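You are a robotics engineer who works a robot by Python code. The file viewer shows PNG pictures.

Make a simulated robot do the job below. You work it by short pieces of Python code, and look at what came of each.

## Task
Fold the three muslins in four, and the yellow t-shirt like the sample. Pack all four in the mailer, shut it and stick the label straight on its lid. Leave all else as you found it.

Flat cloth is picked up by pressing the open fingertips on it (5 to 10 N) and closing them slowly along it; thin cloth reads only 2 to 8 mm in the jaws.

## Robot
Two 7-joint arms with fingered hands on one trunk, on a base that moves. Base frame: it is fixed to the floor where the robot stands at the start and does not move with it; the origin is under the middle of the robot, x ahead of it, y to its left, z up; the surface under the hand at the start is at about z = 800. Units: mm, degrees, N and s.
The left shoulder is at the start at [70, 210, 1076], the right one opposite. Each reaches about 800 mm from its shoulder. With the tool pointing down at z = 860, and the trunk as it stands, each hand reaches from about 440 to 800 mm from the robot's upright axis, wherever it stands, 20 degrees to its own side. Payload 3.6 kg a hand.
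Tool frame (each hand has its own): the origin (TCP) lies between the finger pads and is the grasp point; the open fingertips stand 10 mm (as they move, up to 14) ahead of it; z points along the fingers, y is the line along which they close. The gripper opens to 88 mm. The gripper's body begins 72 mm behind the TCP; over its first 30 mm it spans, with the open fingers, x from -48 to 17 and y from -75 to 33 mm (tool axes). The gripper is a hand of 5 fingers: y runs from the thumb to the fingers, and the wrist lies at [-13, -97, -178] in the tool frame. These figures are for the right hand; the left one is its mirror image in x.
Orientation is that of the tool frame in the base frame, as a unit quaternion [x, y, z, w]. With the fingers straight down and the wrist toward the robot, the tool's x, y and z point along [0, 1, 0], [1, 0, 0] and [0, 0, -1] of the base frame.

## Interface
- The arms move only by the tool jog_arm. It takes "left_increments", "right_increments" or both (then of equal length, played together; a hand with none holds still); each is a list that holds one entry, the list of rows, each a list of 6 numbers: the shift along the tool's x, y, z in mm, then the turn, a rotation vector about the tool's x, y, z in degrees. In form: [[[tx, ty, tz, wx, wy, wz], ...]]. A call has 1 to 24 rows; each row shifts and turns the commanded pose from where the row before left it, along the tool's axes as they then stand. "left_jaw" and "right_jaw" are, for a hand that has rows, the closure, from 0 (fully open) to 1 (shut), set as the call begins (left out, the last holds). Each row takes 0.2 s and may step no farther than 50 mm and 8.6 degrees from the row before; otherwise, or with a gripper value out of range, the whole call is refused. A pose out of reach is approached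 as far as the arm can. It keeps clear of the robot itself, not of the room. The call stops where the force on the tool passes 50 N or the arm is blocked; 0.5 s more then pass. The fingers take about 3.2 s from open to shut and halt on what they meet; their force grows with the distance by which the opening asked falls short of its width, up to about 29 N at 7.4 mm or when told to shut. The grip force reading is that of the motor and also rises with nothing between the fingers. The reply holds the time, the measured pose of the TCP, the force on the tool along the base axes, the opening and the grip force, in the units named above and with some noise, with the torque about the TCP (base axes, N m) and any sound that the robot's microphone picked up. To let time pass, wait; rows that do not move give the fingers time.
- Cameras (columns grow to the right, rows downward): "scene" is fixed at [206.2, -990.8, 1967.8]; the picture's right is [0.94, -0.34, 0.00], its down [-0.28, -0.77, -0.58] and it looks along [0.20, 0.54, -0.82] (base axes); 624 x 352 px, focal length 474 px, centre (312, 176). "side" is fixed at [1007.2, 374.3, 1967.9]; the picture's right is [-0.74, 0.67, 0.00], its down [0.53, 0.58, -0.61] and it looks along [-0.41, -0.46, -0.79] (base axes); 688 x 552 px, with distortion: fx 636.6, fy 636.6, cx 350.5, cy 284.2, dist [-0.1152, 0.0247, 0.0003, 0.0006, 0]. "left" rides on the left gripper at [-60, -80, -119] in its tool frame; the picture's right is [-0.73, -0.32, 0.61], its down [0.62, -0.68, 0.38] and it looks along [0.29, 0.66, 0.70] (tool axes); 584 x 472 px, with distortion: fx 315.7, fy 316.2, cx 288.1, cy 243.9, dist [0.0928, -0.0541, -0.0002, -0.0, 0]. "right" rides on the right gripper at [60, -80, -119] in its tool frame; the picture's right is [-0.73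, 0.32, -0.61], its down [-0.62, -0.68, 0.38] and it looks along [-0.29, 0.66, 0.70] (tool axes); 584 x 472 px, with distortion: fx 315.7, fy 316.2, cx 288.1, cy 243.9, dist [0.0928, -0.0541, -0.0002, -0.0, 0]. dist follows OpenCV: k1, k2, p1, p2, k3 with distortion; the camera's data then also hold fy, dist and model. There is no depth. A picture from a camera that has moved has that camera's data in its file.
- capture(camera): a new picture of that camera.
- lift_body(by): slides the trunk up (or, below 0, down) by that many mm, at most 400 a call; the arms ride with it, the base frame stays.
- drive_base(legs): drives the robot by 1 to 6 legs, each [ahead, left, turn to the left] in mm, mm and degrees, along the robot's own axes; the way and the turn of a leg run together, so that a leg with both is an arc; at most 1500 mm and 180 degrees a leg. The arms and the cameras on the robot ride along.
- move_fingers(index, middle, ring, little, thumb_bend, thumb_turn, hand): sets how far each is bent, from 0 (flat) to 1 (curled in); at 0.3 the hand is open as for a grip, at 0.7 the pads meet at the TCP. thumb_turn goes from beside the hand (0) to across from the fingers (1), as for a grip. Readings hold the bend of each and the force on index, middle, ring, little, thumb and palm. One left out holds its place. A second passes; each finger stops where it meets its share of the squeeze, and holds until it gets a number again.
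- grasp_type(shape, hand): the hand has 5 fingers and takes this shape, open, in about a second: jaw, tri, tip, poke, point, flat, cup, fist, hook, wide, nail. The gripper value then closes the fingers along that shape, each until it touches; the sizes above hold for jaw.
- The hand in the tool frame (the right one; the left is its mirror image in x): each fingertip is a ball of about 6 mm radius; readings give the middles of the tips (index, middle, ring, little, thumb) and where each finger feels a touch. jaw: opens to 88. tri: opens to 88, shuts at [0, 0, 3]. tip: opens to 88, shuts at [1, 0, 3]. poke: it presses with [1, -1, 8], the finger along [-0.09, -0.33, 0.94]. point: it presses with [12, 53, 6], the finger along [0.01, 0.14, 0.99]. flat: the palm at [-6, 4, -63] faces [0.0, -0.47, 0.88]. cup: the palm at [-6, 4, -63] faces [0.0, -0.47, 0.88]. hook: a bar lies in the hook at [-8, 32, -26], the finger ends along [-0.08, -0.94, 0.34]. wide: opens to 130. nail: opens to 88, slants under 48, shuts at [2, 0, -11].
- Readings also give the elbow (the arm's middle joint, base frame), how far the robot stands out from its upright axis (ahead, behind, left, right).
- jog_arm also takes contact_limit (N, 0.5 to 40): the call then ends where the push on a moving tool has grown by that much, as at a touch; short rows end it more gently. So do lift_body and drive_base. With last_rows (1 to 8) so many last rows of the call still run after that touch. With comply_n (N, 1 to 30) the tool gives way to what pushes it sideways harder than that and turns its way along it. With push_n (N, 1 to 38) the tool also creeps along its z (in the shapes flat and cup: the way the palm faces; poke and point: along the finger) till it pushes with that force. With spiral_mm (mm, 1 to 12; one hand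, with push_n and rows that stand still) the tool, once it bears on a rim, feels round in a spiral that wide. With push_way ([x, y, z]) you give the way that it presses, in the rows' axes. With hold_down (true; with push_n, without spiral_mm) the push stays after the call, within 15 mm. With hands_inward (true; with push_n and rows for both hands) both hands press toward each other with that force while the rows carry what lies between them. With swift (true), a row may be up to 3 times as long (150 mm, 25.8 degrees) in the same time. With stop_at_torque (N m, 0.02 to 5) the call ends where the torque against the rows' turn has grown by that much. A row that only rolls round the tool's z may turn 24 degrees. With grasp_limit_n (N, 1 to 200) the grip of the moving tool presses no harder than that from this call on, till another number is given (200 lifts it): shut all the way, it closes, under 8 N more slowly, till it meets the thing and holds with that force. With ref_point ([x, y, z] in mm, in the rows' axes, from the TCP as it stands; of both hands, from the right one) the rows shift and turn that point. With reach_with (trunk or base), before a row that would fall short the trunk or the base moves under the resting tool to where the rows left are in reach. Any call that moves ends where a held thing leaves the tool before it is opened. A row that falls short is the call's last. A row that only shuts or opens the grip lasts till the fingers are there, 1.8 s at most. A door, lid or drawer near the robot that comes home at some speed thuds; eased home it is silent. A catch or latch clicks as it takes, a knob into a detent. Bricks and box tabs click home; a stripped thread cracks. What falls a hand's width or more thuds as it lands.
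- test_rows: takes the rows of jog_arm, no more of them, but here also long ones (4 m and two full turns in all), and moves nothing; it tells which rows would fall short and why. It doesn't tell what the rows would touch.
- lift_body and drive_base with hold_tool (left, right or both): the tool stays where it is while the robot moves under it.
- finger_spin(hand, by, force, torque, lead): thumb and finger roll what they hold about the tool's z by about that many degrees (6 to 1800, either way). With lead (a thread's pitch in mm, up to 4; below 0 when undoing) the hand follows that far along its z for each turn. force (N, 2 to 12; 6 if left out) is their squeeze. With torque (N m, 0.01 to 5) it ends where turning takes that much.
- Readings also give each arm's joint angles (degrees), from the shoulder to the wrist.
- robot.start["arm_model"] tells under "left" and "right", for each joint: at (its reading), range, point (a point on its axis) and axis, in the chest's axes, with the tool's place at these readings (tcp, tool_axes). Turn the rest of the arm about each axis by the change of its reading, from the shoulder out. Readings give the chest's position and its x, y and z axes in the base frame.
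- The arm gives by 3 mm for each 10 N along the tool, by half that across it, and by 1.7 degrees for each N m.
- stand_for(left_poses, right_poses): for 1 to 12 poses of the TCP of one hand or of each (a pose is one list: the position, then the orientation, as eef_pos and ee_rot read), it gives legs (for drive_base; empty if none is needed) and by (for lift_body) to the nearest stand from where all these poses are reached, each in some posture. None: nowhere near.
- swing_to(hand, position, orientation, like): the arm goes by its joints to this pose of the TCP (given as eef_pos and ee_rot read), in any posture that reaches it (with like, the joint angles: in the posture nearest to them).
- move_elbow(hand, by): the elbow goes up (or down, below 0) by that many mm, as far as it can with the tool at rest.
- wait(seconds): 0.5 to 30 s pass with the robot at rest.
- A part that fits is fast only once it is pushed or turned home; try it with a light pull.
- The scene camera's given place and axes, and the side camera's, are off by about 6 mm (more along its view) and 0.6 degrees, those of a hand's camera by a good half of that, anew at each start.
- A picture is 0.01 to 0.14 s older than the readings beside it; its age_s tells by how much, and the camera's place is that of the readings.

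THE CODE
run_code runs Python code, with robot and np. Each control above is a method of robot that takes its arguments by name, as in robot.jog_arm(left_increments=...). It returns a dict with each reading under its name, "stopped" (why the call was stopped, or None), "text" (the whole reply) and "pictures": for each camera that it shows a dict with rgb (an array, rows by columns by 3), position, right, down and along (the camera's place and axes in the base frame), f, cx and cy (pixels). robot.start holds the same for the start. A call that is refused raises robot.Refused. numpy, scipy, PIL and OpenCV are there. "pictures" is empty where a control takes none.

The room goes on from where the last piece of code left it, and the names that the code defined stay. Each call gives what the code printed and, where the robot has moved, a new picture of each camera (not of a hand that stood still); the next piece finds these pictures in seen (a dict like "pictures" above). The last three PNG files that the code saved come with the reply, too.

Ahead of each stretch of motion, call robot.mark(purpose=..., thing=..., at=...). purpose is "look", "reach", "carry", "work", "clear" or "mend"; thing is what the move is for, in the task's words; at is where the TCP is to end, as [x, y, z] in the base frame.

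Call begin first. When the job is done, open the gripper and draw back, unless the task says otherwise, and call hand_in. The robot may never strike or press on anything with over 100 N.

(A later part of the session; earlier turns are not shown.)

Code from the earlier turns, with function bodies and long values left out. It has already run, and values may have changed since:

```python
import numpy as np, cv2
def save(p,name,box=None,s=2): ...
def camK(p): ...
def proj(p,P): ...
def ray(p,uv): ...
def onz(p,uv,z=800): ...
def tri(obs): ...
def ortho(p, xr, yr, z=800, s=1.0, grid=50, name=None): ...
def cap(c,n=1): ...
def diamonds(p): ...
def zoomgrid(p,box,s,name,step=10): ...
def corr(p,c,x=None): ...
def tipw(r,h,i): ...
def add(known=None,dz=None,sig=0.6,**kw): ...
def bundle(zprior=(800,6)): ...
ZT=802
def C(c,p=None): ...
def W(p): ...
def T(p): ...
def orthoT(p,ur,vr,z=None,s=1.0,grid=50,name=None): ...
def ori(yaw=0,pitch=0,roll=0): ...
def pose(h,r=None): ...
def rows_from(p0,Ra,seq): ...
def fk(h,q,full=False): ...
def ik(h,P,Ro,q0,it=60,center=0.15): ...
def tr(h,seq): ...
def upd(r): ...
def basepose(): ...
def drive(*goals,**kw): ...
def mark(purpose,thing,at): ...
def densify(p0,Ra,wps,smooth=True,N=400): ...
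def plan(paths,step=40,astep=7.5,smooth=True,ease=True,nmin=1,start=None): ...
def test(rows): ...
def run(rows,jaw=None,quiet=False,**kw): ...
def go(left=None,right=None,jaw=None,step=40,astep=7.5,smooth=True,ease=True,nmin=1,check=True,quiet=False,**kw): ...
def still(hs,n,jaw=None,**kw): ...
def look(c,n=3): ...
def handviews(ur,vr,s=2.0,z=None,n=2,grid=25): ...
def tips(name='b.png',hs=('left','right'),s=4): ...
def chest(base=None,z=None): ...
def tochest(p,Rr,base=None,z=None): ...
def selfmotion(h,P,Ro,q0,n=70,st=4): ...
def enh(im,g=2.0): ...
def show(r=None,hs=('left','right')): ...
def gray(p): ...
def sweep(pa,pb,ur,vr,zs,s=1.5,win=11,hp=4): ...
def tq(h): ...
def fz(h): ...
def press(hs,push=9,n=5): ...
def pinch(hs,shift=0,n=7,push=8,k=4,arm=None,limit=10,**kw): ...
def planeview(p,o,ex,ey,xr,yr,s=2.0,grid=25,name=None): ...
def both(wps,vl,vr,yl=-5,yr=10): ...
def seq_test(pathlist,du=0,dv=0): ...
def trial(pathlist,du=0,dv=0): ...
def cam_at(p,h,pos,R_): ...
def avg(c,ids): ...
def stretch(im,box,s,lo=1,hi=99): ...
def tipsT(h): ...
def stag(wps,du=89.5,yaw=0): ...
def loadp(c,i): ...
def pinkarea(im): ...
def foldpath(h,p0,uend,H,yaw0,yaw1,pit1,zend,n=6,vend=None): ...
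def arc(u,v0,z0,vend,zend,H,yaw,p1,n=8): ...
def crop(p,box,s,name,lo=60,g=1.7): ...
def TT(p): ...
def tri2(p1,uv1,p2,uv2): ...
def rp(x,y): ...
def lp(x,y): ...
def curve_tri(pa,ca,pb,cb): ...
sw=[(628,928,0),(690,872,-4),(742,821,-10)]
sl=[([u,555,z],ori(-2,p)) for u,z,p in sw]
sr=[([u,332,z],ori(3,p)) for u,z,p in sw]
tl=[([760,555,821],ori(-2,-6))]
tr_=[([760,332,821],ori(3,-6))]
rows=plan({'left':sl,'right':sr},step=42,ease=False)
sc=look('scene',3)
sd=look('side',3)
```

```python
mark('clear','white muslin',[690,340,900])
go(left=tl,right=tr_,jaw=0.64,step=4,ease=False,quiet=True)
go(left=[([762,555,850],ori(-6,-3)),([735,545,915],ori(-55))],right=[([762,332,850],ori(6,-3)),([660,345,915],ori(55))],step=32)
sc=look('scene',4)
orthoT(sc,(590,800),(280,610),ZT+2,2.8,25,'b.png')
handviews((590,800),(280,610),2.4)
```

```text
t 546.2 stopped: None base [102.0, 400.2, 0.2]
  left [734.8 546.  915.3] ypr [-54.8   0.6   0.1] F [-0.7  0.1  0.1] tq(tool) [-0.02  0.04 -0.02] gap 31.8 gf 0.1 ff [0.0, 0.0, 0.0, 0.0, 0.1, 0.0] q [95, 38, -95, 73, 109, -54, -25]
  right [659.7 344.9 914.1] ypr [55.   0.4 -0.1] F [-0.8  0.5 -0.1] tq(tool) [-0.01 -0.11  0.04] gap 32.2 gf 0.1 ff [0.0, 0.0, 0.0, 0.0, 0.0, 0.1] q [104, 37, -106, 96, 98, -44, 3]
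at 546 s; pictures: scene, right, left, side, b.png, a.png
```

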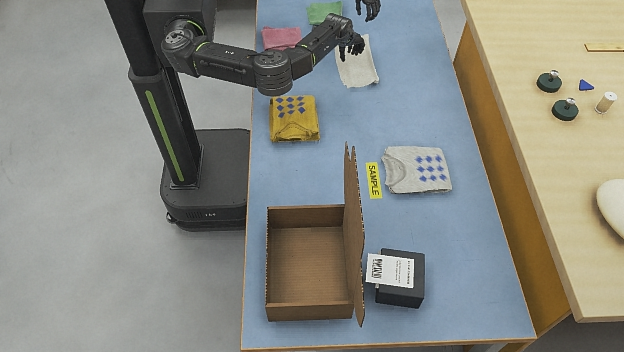

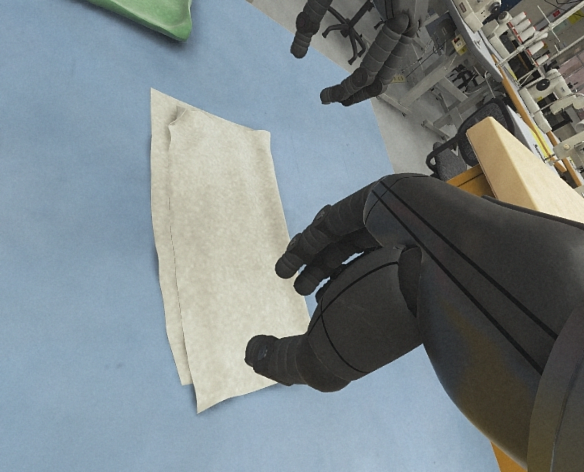

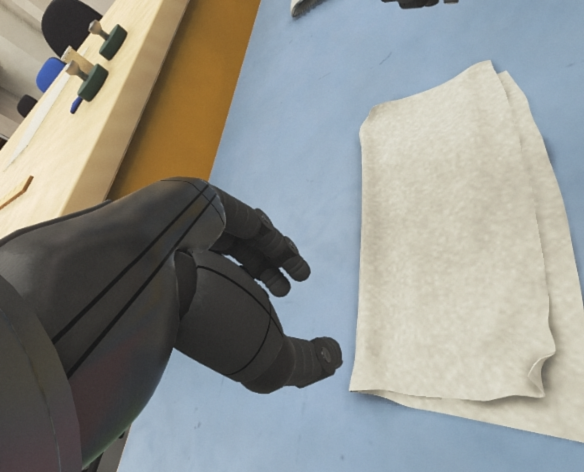

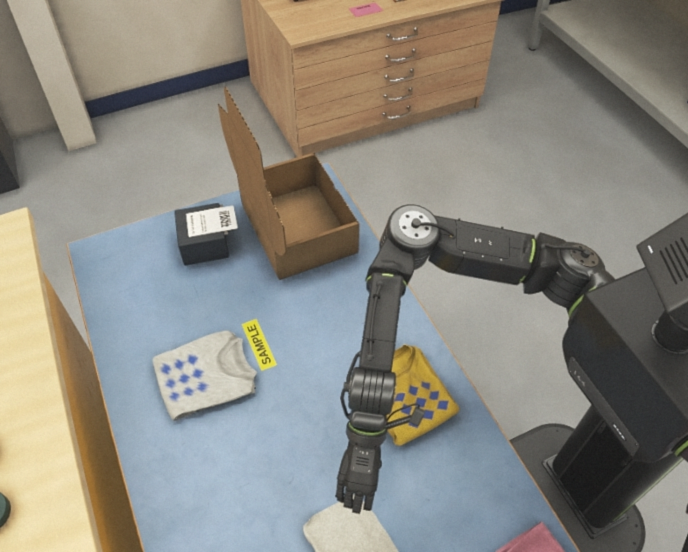

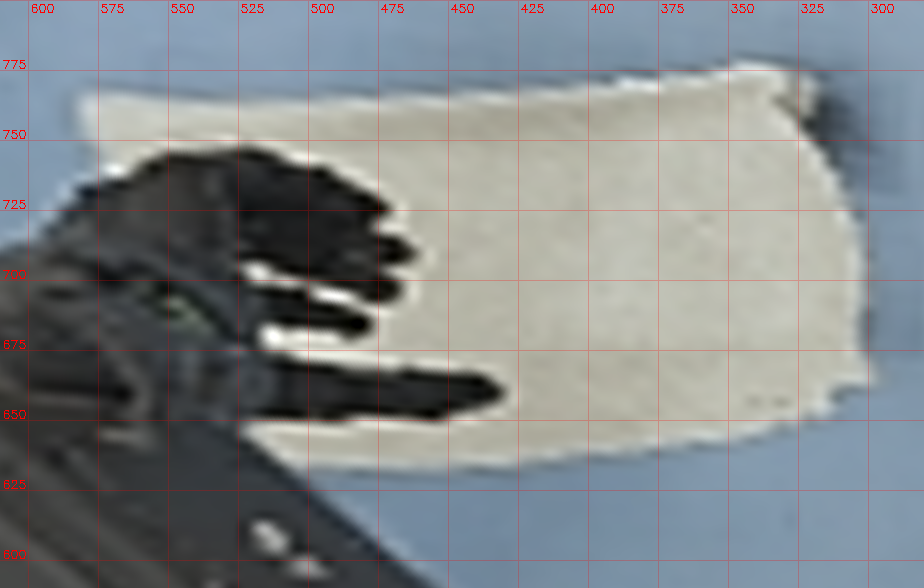

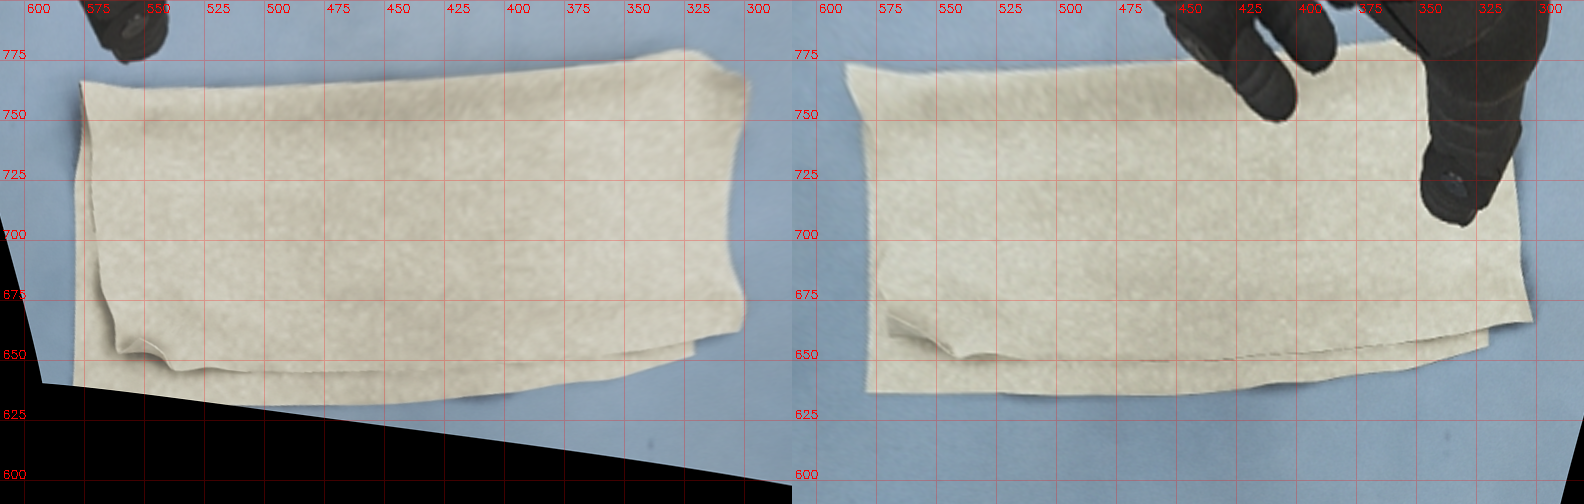

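```python
for du,dv in ((0,0),(20,-40),(22,-80)):
    print('--',du,dv)
    g=stag([(659,443,880,0),(659,443,811,0)])
    s1=stag([(655,430,870,0),(635,340,950,0)])
    s2=stag([(632,290,925,0),(630,170,822,8),(630,150,822,4)])
    trial([g,s1,s2],du=du,dv=dv)
print(stag([(630,170,822,8)])['left'][0][1].as_matrix().round(2), stag([(630,170,822,8)])['right'][0][1].as_matrix().round(2))
```

```text
-- 0 0
left hand would fall short: row 5, 6, 7 (row 5: the arm is stretched; short by 26.0 mm and 0.0 degrees; no clear posture reaches the last pose from here; it does with the base 200.0 mm ahead and 0.0 to the left; with reach_with the robot looks for a place from which the rows are in reach)
left fingertips at the last pose, as now bent (base frame): [[719.0, -94.0, 815.0], [733.0, -98.0, 815.0], [746.0, -102.0, 818.0], [757.0, -109.0, 828.0], [737.0, -52.0, 819.0]]
right fingertips at the last pose, as now bent (base frame): [[647.0, -25.0, 821.0], [660.0, -30.0, 821.0], [674.0, -33.0, 823.0], [687.0, -36.0, 835.0], [639.0, -69.0, 819.0]]
-- 20 -40
left hand would fall short: row 6, 7 (row 6: the arm is stretched; short by 77.0 mm and 4.0 degrees; no clear posture reaches the last pose from here; it does with the base 200.0 mm ahead and 0.0 to the left; with reach_with the robot looks for a place from which the rows are in reach)
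left fingertips at the last pose, as now bent (base frame): [[712.0, -50.0, 816.0], [726.0, -54.0, 816.0], [739.0, -58.0, 819.0], [750.0, -65.0, 828.0], [730.0, -8.0, 819.0]]
right fingertips at the last pose, as now bent (base frame): [[640.0, 19.0, 821.0], [653.0, 14.0, 821.0], [667.0, 11.0, 823.0], [680.0, 8.0, 834.0], [632.0, -25.0, 819.0]]
-- 22 -80
left hand would fall short: row 6, 7 (row 6: the arm is stretched; short by 30.0 mm and 1.0 degrees; no clear posture reaches the last pose from here; it does with the base 200.0 mm ahead and 0.0 to the left; with reach_with the robot looks for a place from which the rows are in reach)
left fingertips at the last pose, as now bent (base frame): [[722.0, -11.0, 816.0], [736.0, -15.0, 816.0], [749.0, -19.0, 819.0], [760.0, -26.0, 829.0], [741.0, 31.0, 819.0]]
right fingertips at the last pose, as now bent (base frame): [[650.0, 58.0, 821.0], [663.0, 53.0, 821.0], [677.0, 50.0, 823.0], [690.0, 47.0, 834.0], [642.0, 14.0, 819.0]]
[[ 1.    0.   -0.  ]
 [ 0.   -0.99  0.14]
 [ 0.   -0.14 -0.99]] [[-1.    0.    0.  ]
 [ 0.    0.99  0.14]
 [ 0.    0.14 -0.99]]
at 546 s; pictures: scene, side
```

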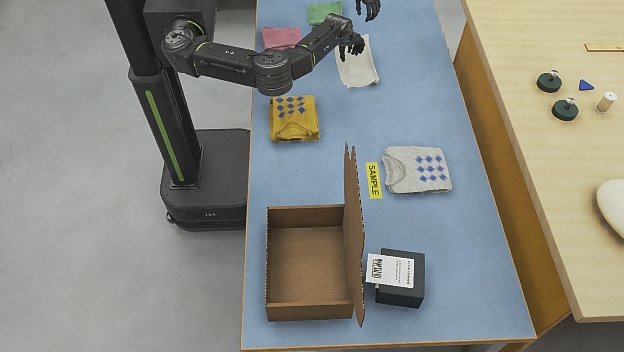

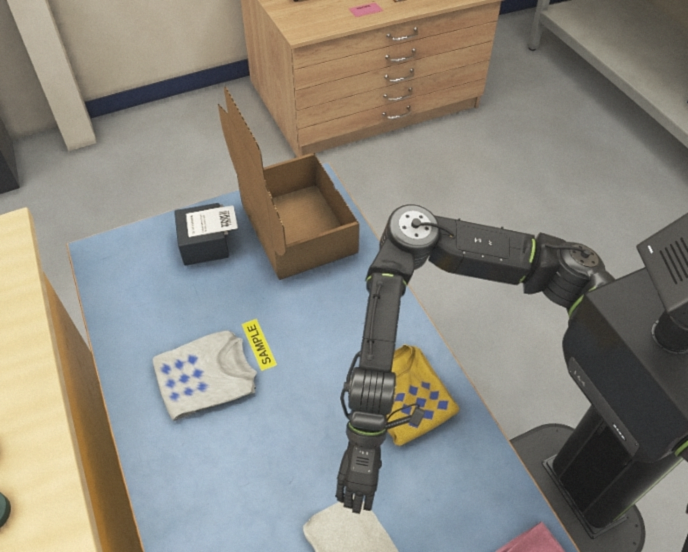

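```python
mark('reach','white muslin',[659,443,811])
g=stag([(659,443,865,0),(659,443,818,0)])
go(left=[([745,490,895],ori(-80))]+g['left'],right=[([659,400,895],ori(80))]+g['right'],jaw=0.5,step=30,quiet=True)
a=press(['left','right'],10)
tips()
```

```text
t 551.2 stopped: None base [102.0, 400.1, 0.2]
  left [748.7 442.1 810.1] ypr [-89.9  -0.    0. ] F [ 1.7  0.7 11.9] tq(tool) [-0.13  0.11 -0.1 ] gap 43.8 gf 0.1 ff [0.0, 0.0, 0.1, 0.0, 0.0, 0.0] q [81, -1, -83, 12, 118, -76, -84]
  right [657.6 443.7 811.3] ypr [90.1  0.1 -0.3] F [-0.6  0.9 10.1] tq(tool) [-0.11 -0.12  0.07] gap 43.4 gf 0.0 ff [0.1, 0.0, 0.0, 0.0, 0.1, 0.1] q [83, 16, -95, 68, 113, -53, -48]
left push 11.0 arm toward fingers 10.4 half span 27.9
right push 9.2 arm toward fingers 36.1 half span 27.7
at 551 s; pictures: scene, right, left, side, b.png
```

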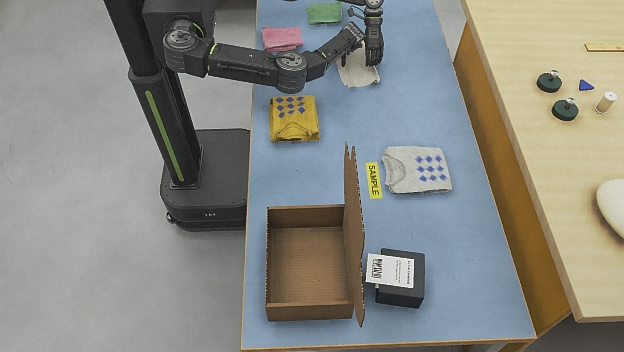

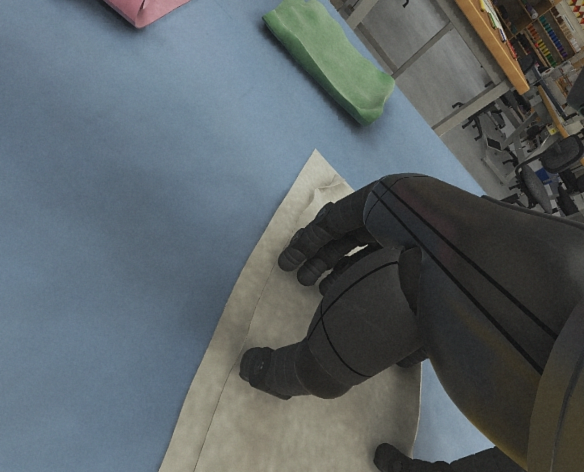

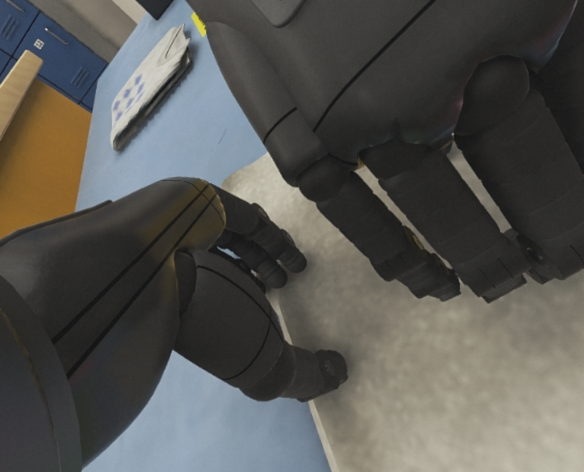

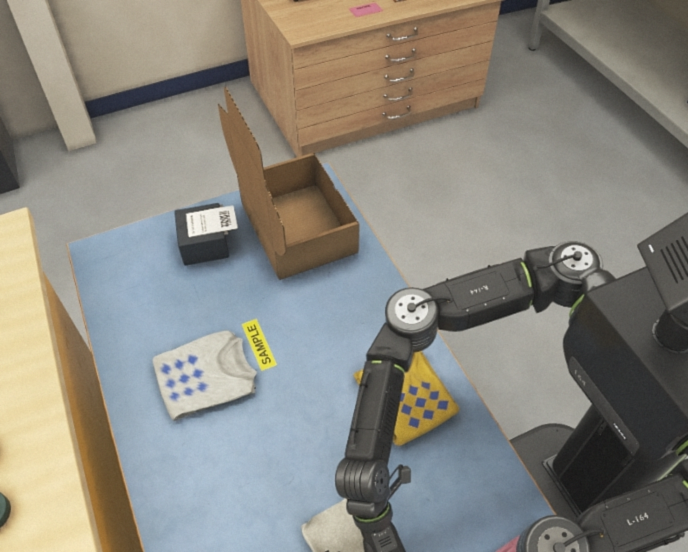

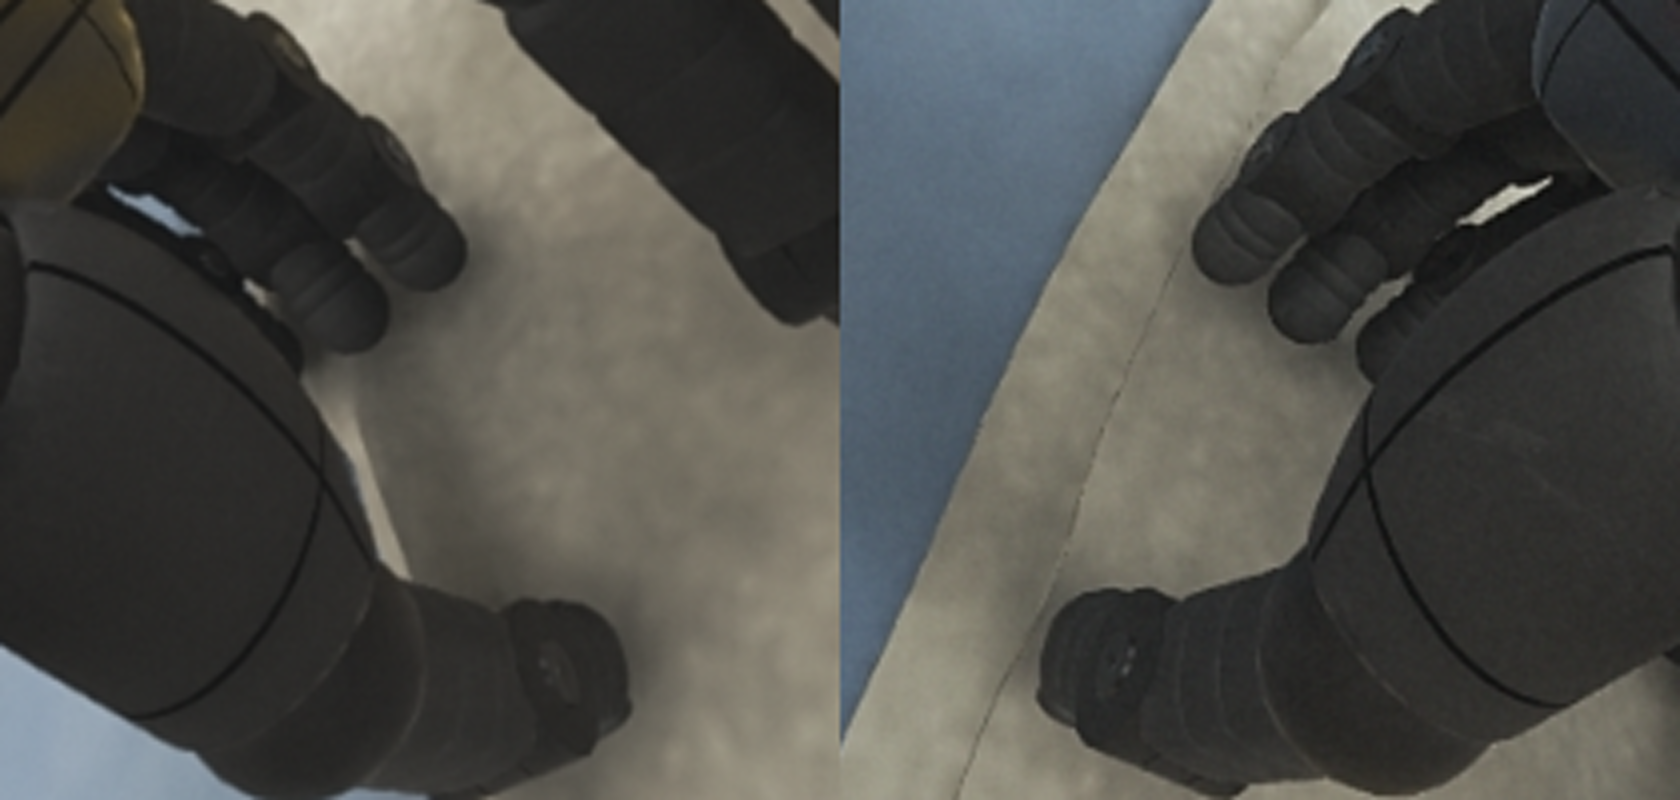

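```python
pinch(['left','right'],shift=0,push=10,n=11,limit=13,arm=a)
tips()
```

```text
t 553.8 stopped: None base [102.0, 400.2, 0.2]
  left [748.3 442.3 810.1] ypr [-90.    0.1   0. ] F [0.2 2.1 9.7] tq(tool) [ 0.04  0.06 -0.04] gap 0.0 gf 13.2 ff [0.0, 0.0, 0.0, 0.0, 0.1, 0.0] q [81, 0, -83, 14, 118, -76, -83]
  right [657.4 443.5 811.1] ypr [90.1  0.1  0.1] F [-1.3 -1.2  9. ] tq(tool) [ 0.12 -0.05  0.05] gap 0.0 gf 13.0 ff [0.1, 0.1, 0.0, 0.0, 0.0, 0.0] q [83, 16, -95, 68, 114, -54, -48]
at 554 s; pictures: scene, right, left, side, b.png
```

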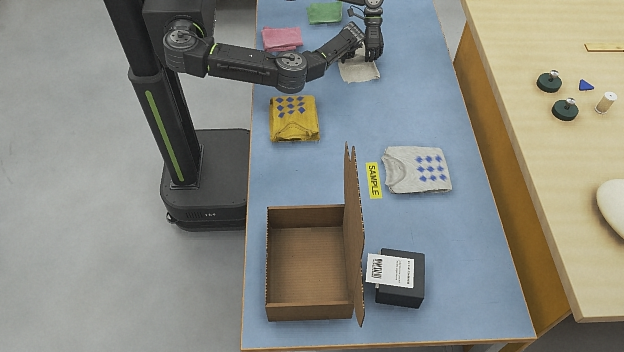

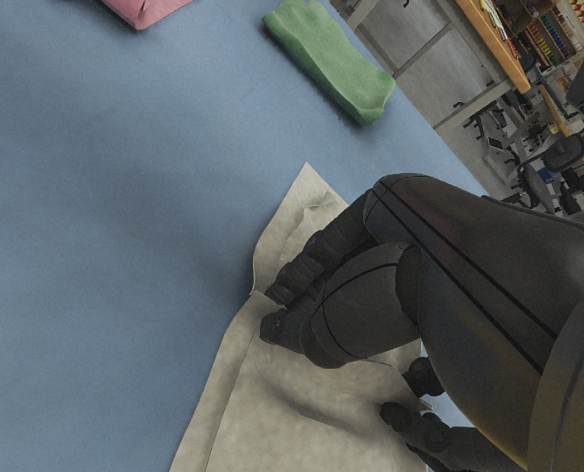

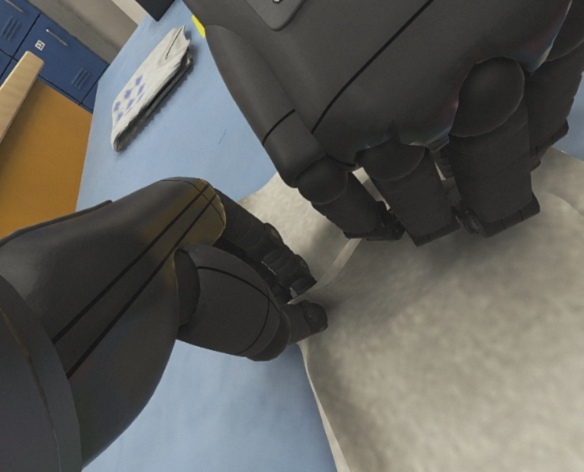

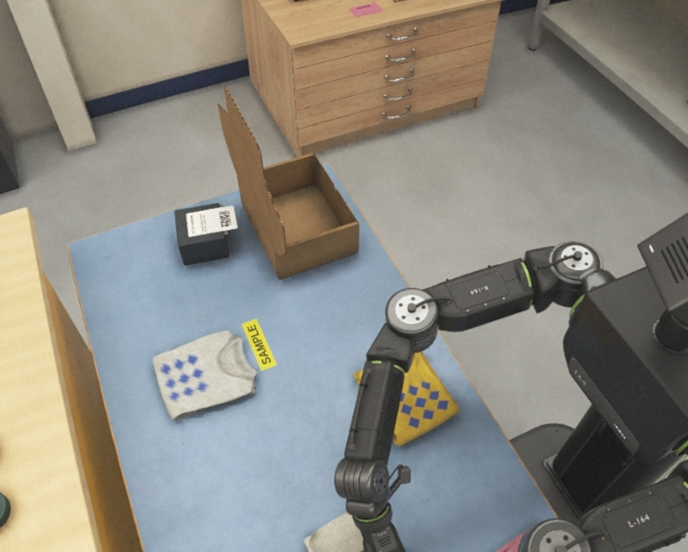

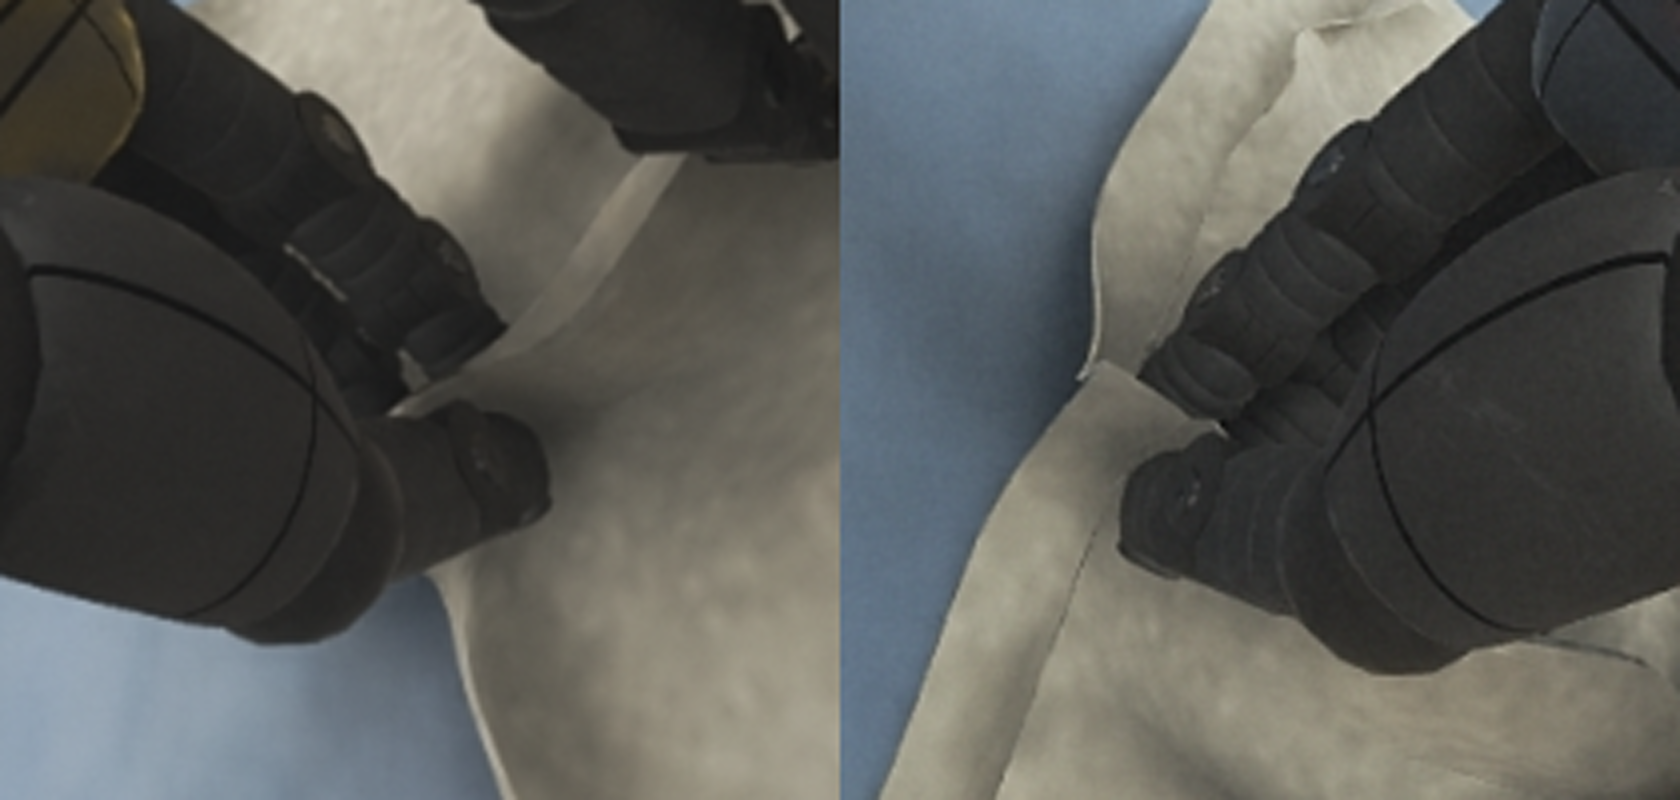

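```python
mark('work','white muslin',[630,410,950])
s1=stag([(654,440,865,0),(630,410,952,0)],du=90.5)
go(**s1,step=30)
sc=look('scene',3); sd=look('side',3)
save(sc,'a.png',(290,0,410,110),7); save(sd,'b.png',(280,420,460,552),5)
```

```text
t 556.4 stopped: None base [102.0, 400.2, 0.2]
  left [720.  410.  948.3] ypr [-90.   -0.1  -0.2] F [-0.7  0.8 -0.3] tq(tool) [-0.09  0.05 -0.03] gap 0.0 gf 13.0 ff [0.0, 0.0, 0.0, 0.1, 0.0, 0.0] q [94, 12, -87, 47, 121, -75, -58]
  right [630.4 409.4 947.5] ypr [90.2  0.1 -0.1] F [-1.2  0.7  0. ] tq(tool) [ 0.09 -0.12  0.04] gap 0.0 gf 12.6 ff [0.1, 0.1, 0.0, 0.0, 0.1, 0.1] q [97, 26, -91, 83, 117, -62, -38]
at 557 s; pictures: scene, right, left, side, a.png, b.png
```

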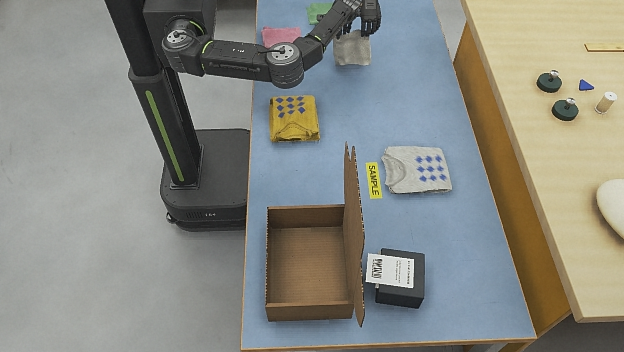

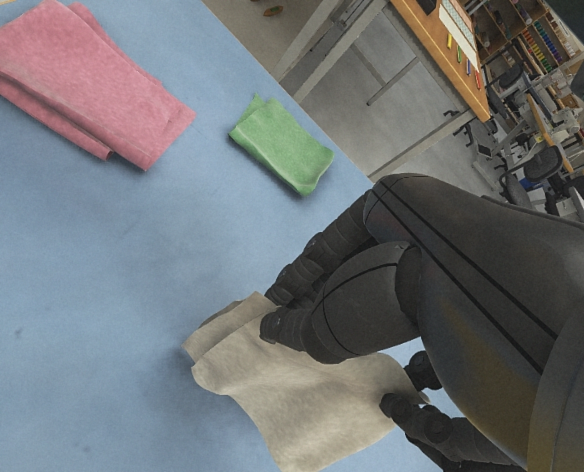

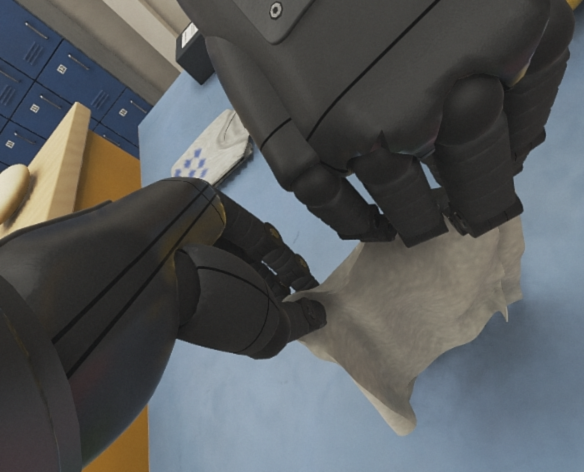

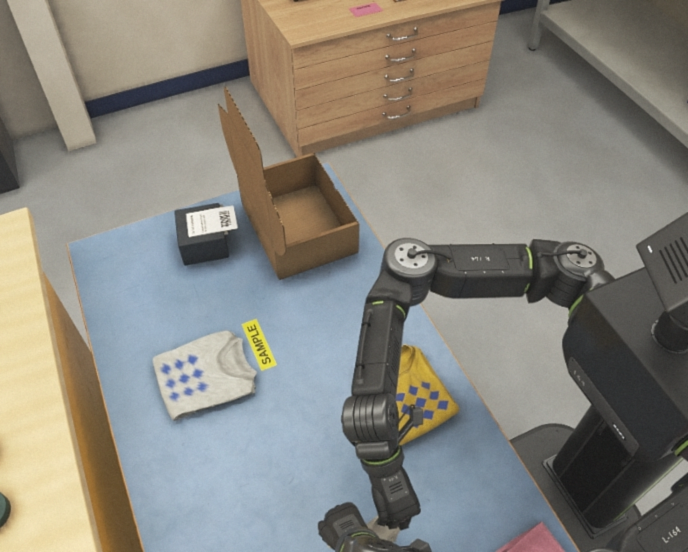

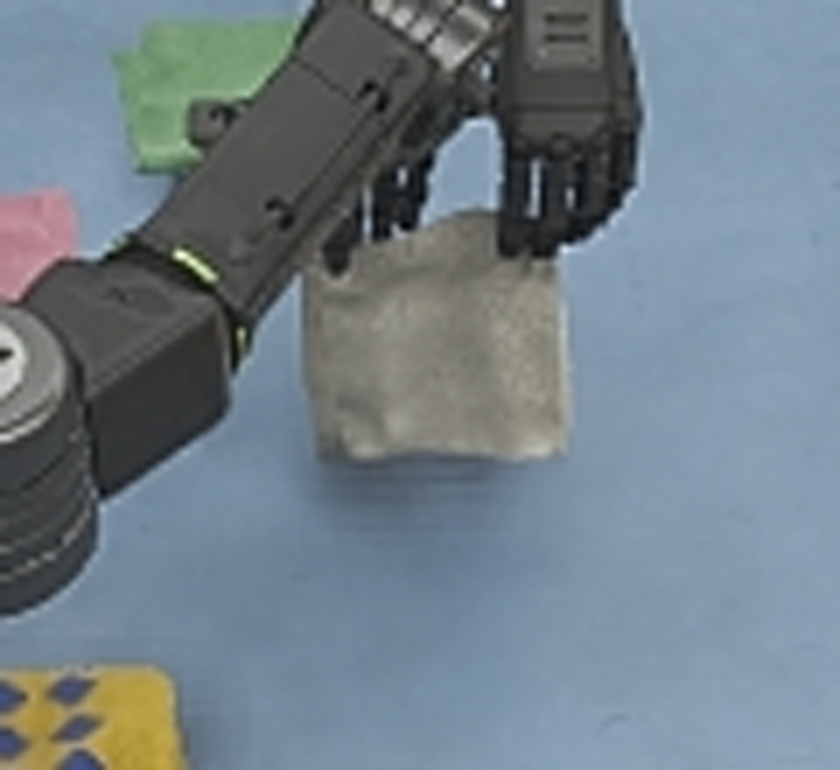

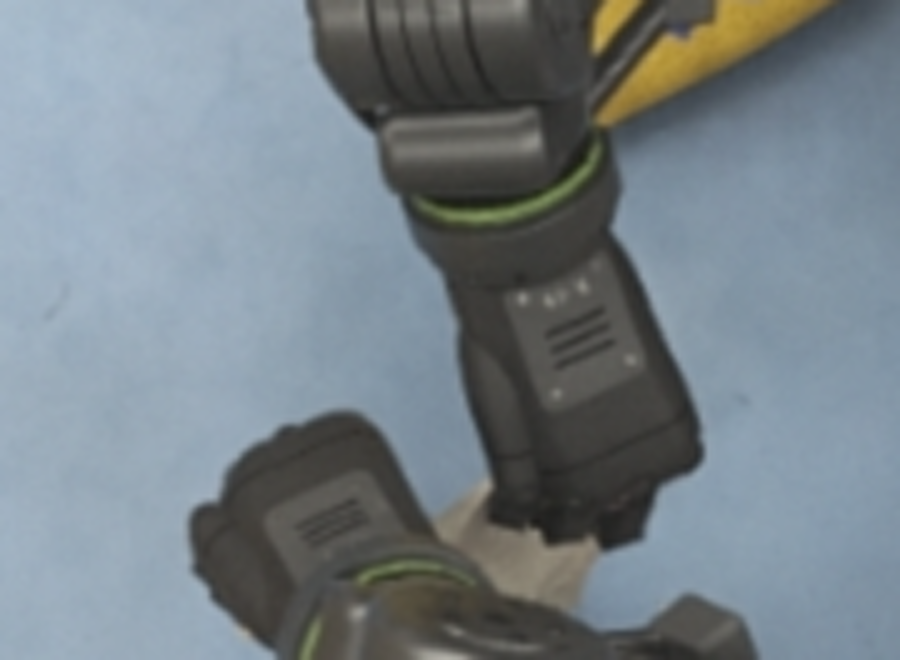

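```python
L=look('left',2); Rr=look('right',2)
for z in (815,825,835,845):
    print(z,'L far corner',TT(onz(L,(405,435),z)),'L mid',TT(onz(L,(445,355),z)),'L near',TT(onz(L,(521,297),z)),'| scene -v leg',TT(onz(sc,(290+560/7,455/7),z)),TT(onz(sc,(290+330/7,455/7),z)))
crop(L,(270,180,560,460),3.3,'a.png',lo=30,g=1.9); crop(Rr,(160,260,450,472),3.3,'b.png',lo=30,g=1.9)
```

```text
815 L far corner [[745.8 455.7 815. ]] L mid [[692.3 426.8 815. ]] L near [[630.9 419.9 815. ]] | scene -v leg [[752.7 396.1 815. ]] [[636.8 400.5 815. ]]
825 L far corner [[742.4 457.  825. ]] L mid [[691.  429.2 825. ]] L near [[632.  422.6 825. ]] | scene -v leg [[750.5 385.  825. ]] [[635.6 389.4 825. ]]
835 L far corner [[739.  458.3 835. ]] L mid [[689.7 431.7 835. ]] L near [[633.1 425.3 835. ]] | scene -v leg [[748.2 373.9 835. ]] [[634.4 378.2 835. ]]
845 L far corner [[735.6 459.6 845. ]] L mid [[688.4 434.1 845. ]] L near [[634.2 428.  845. ]] | scene -v leg [[746.  362.8 845. ]] [[633.1 367.1 845. ]]
at 557 s; pictures: a.png, b.png
```

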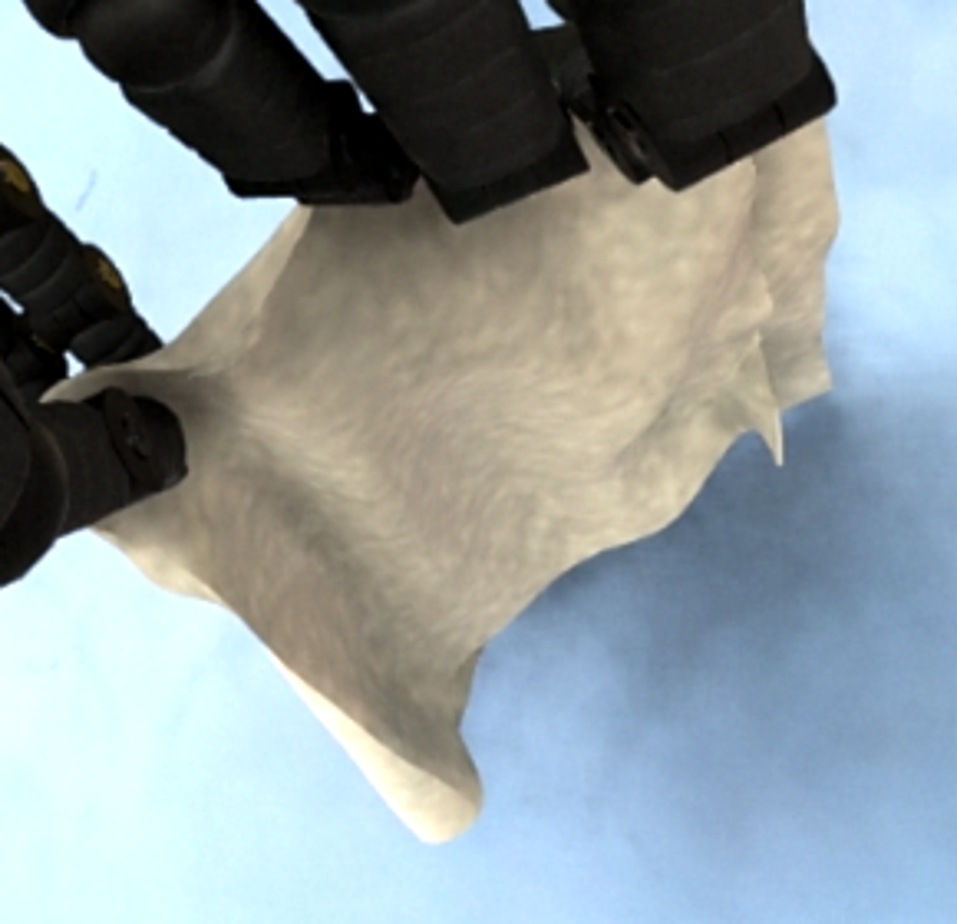

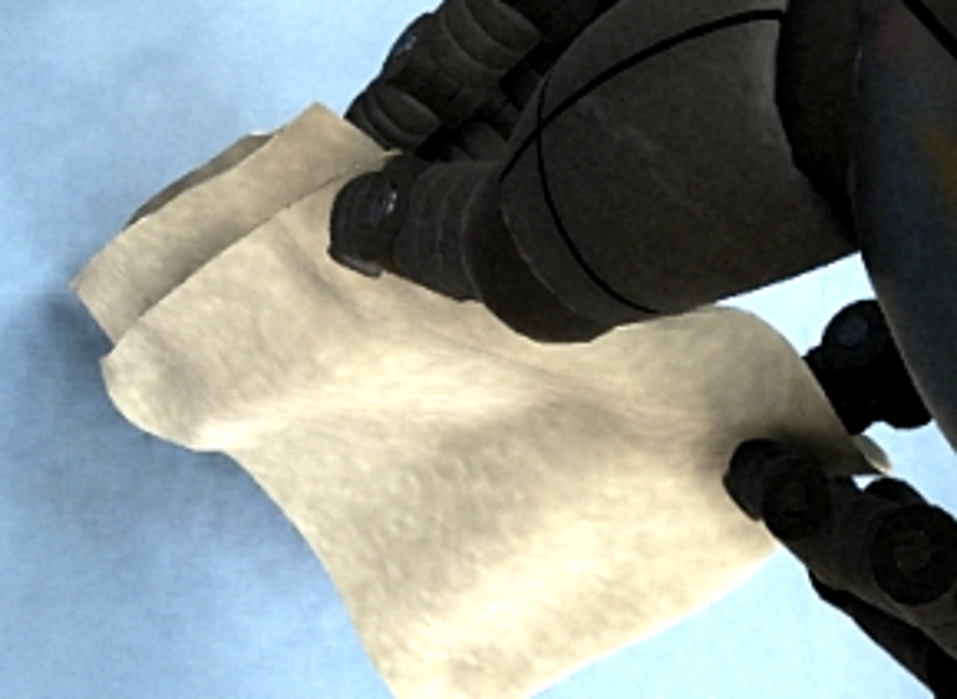

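```python
for pit in (22,14):
    b=stag([(615,500,955,pit*.6),(600,570,955,pit)],du=90.5)
    s=stag([(600,525,932,pit),(600,460,874,pit),(600,402,824,pit)],du=90.5)
    e=stag([(600,382,823,6)],du=90.5)
    trial([b,s,e])
```

```text
every row is in reach
left fingertips at the last pose, as now bent (base frame): [[766.0, 152.0, 819.0], [781.0, 151.0, 819.0], [795.0, 149.0, 823.0], [806.0, 143.0, 833.0], [773.0, 161.0, 821.0]]
right fingertips at the last pose, as now bent (base frame): [[685.0, 186.0, 820.0], [697.0, 182.0, 819.0], [708.0, 174.0, 823.0], [721.0, 171.0, 833.0], [686.0, 173.0, 819.0]]
every row is in reach
left fingertips at the last pose, as now bent (base frame): [[766.0, 151.0, 819.0], [781.0, 151.0, 819.0], [795.0, 149.0, 823.0], [806.0, 143.0, 833.0], [773.0, 161.0, 821.0]]
right fingertips at the last pose, as now bent (base frame): [[685.0, 186.0, 820.0], [697.0, 182.0, 819.0], [708.0, 174.0, 823.0], [721.0, 171.0, 833.0], [686.0, 173.0, 819.0]]
at 557 s; pictures: scene, side
```

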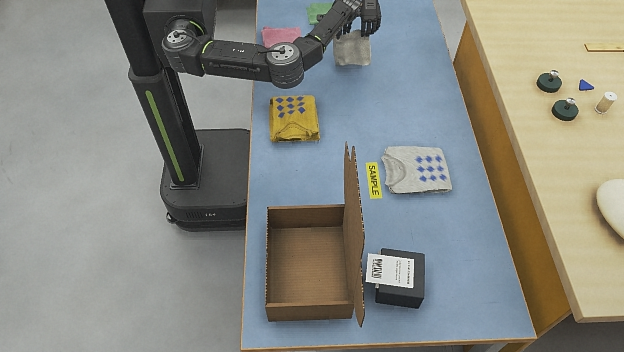

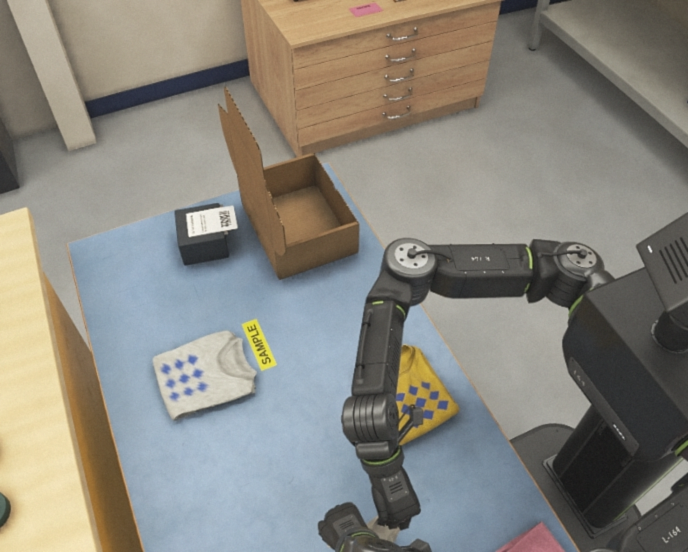

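```python
mark('work','white muslin',[600,402,824])
pit=22
b=stag([(615,500,950,pit*.6),(600,570,947,pit)],du=90.5)
go(**b,step=34)
sc=look('scene',3); L=look('left',2); Rr=look('right',2)
crop(L,(270,180,584,472),3.2,'a.png',lo=30,g=1.6); crop(Rr,(120,240,450,472),3.2,'b.png',lo=30,g=1.6)
```

```text
t 560.1 stopped: None base [101.9, 400.2, 0.2]
  left [690.3 569.9 947.3] ypr [-90. -22.  -0.] F [ 0.2 -0.4 -0.4] tq(tool) [ 0.04 -0.06  0.08] gap 0.0 gf 13.1 ff [0.1, 0.1, 0.0, 0.0, 0.0, 0.0] q [112, 27, -117, 65, 128, -76, -60]
  right [601.  570.3 947. ] ypr [89.8 22.   0.1] F [-0.8  0.4  0.1] tq(tool) [ 0.05 -0.12  0.04] gap 0.0 gf 12.8 ff [0.0, 0.1, 0.1, 0.0, 0.0, 0.1] q [87, 12, -86, 81, 116, -40, -34]
at 560 s; pictures: scene, right, left, side, a.png, b.png
```

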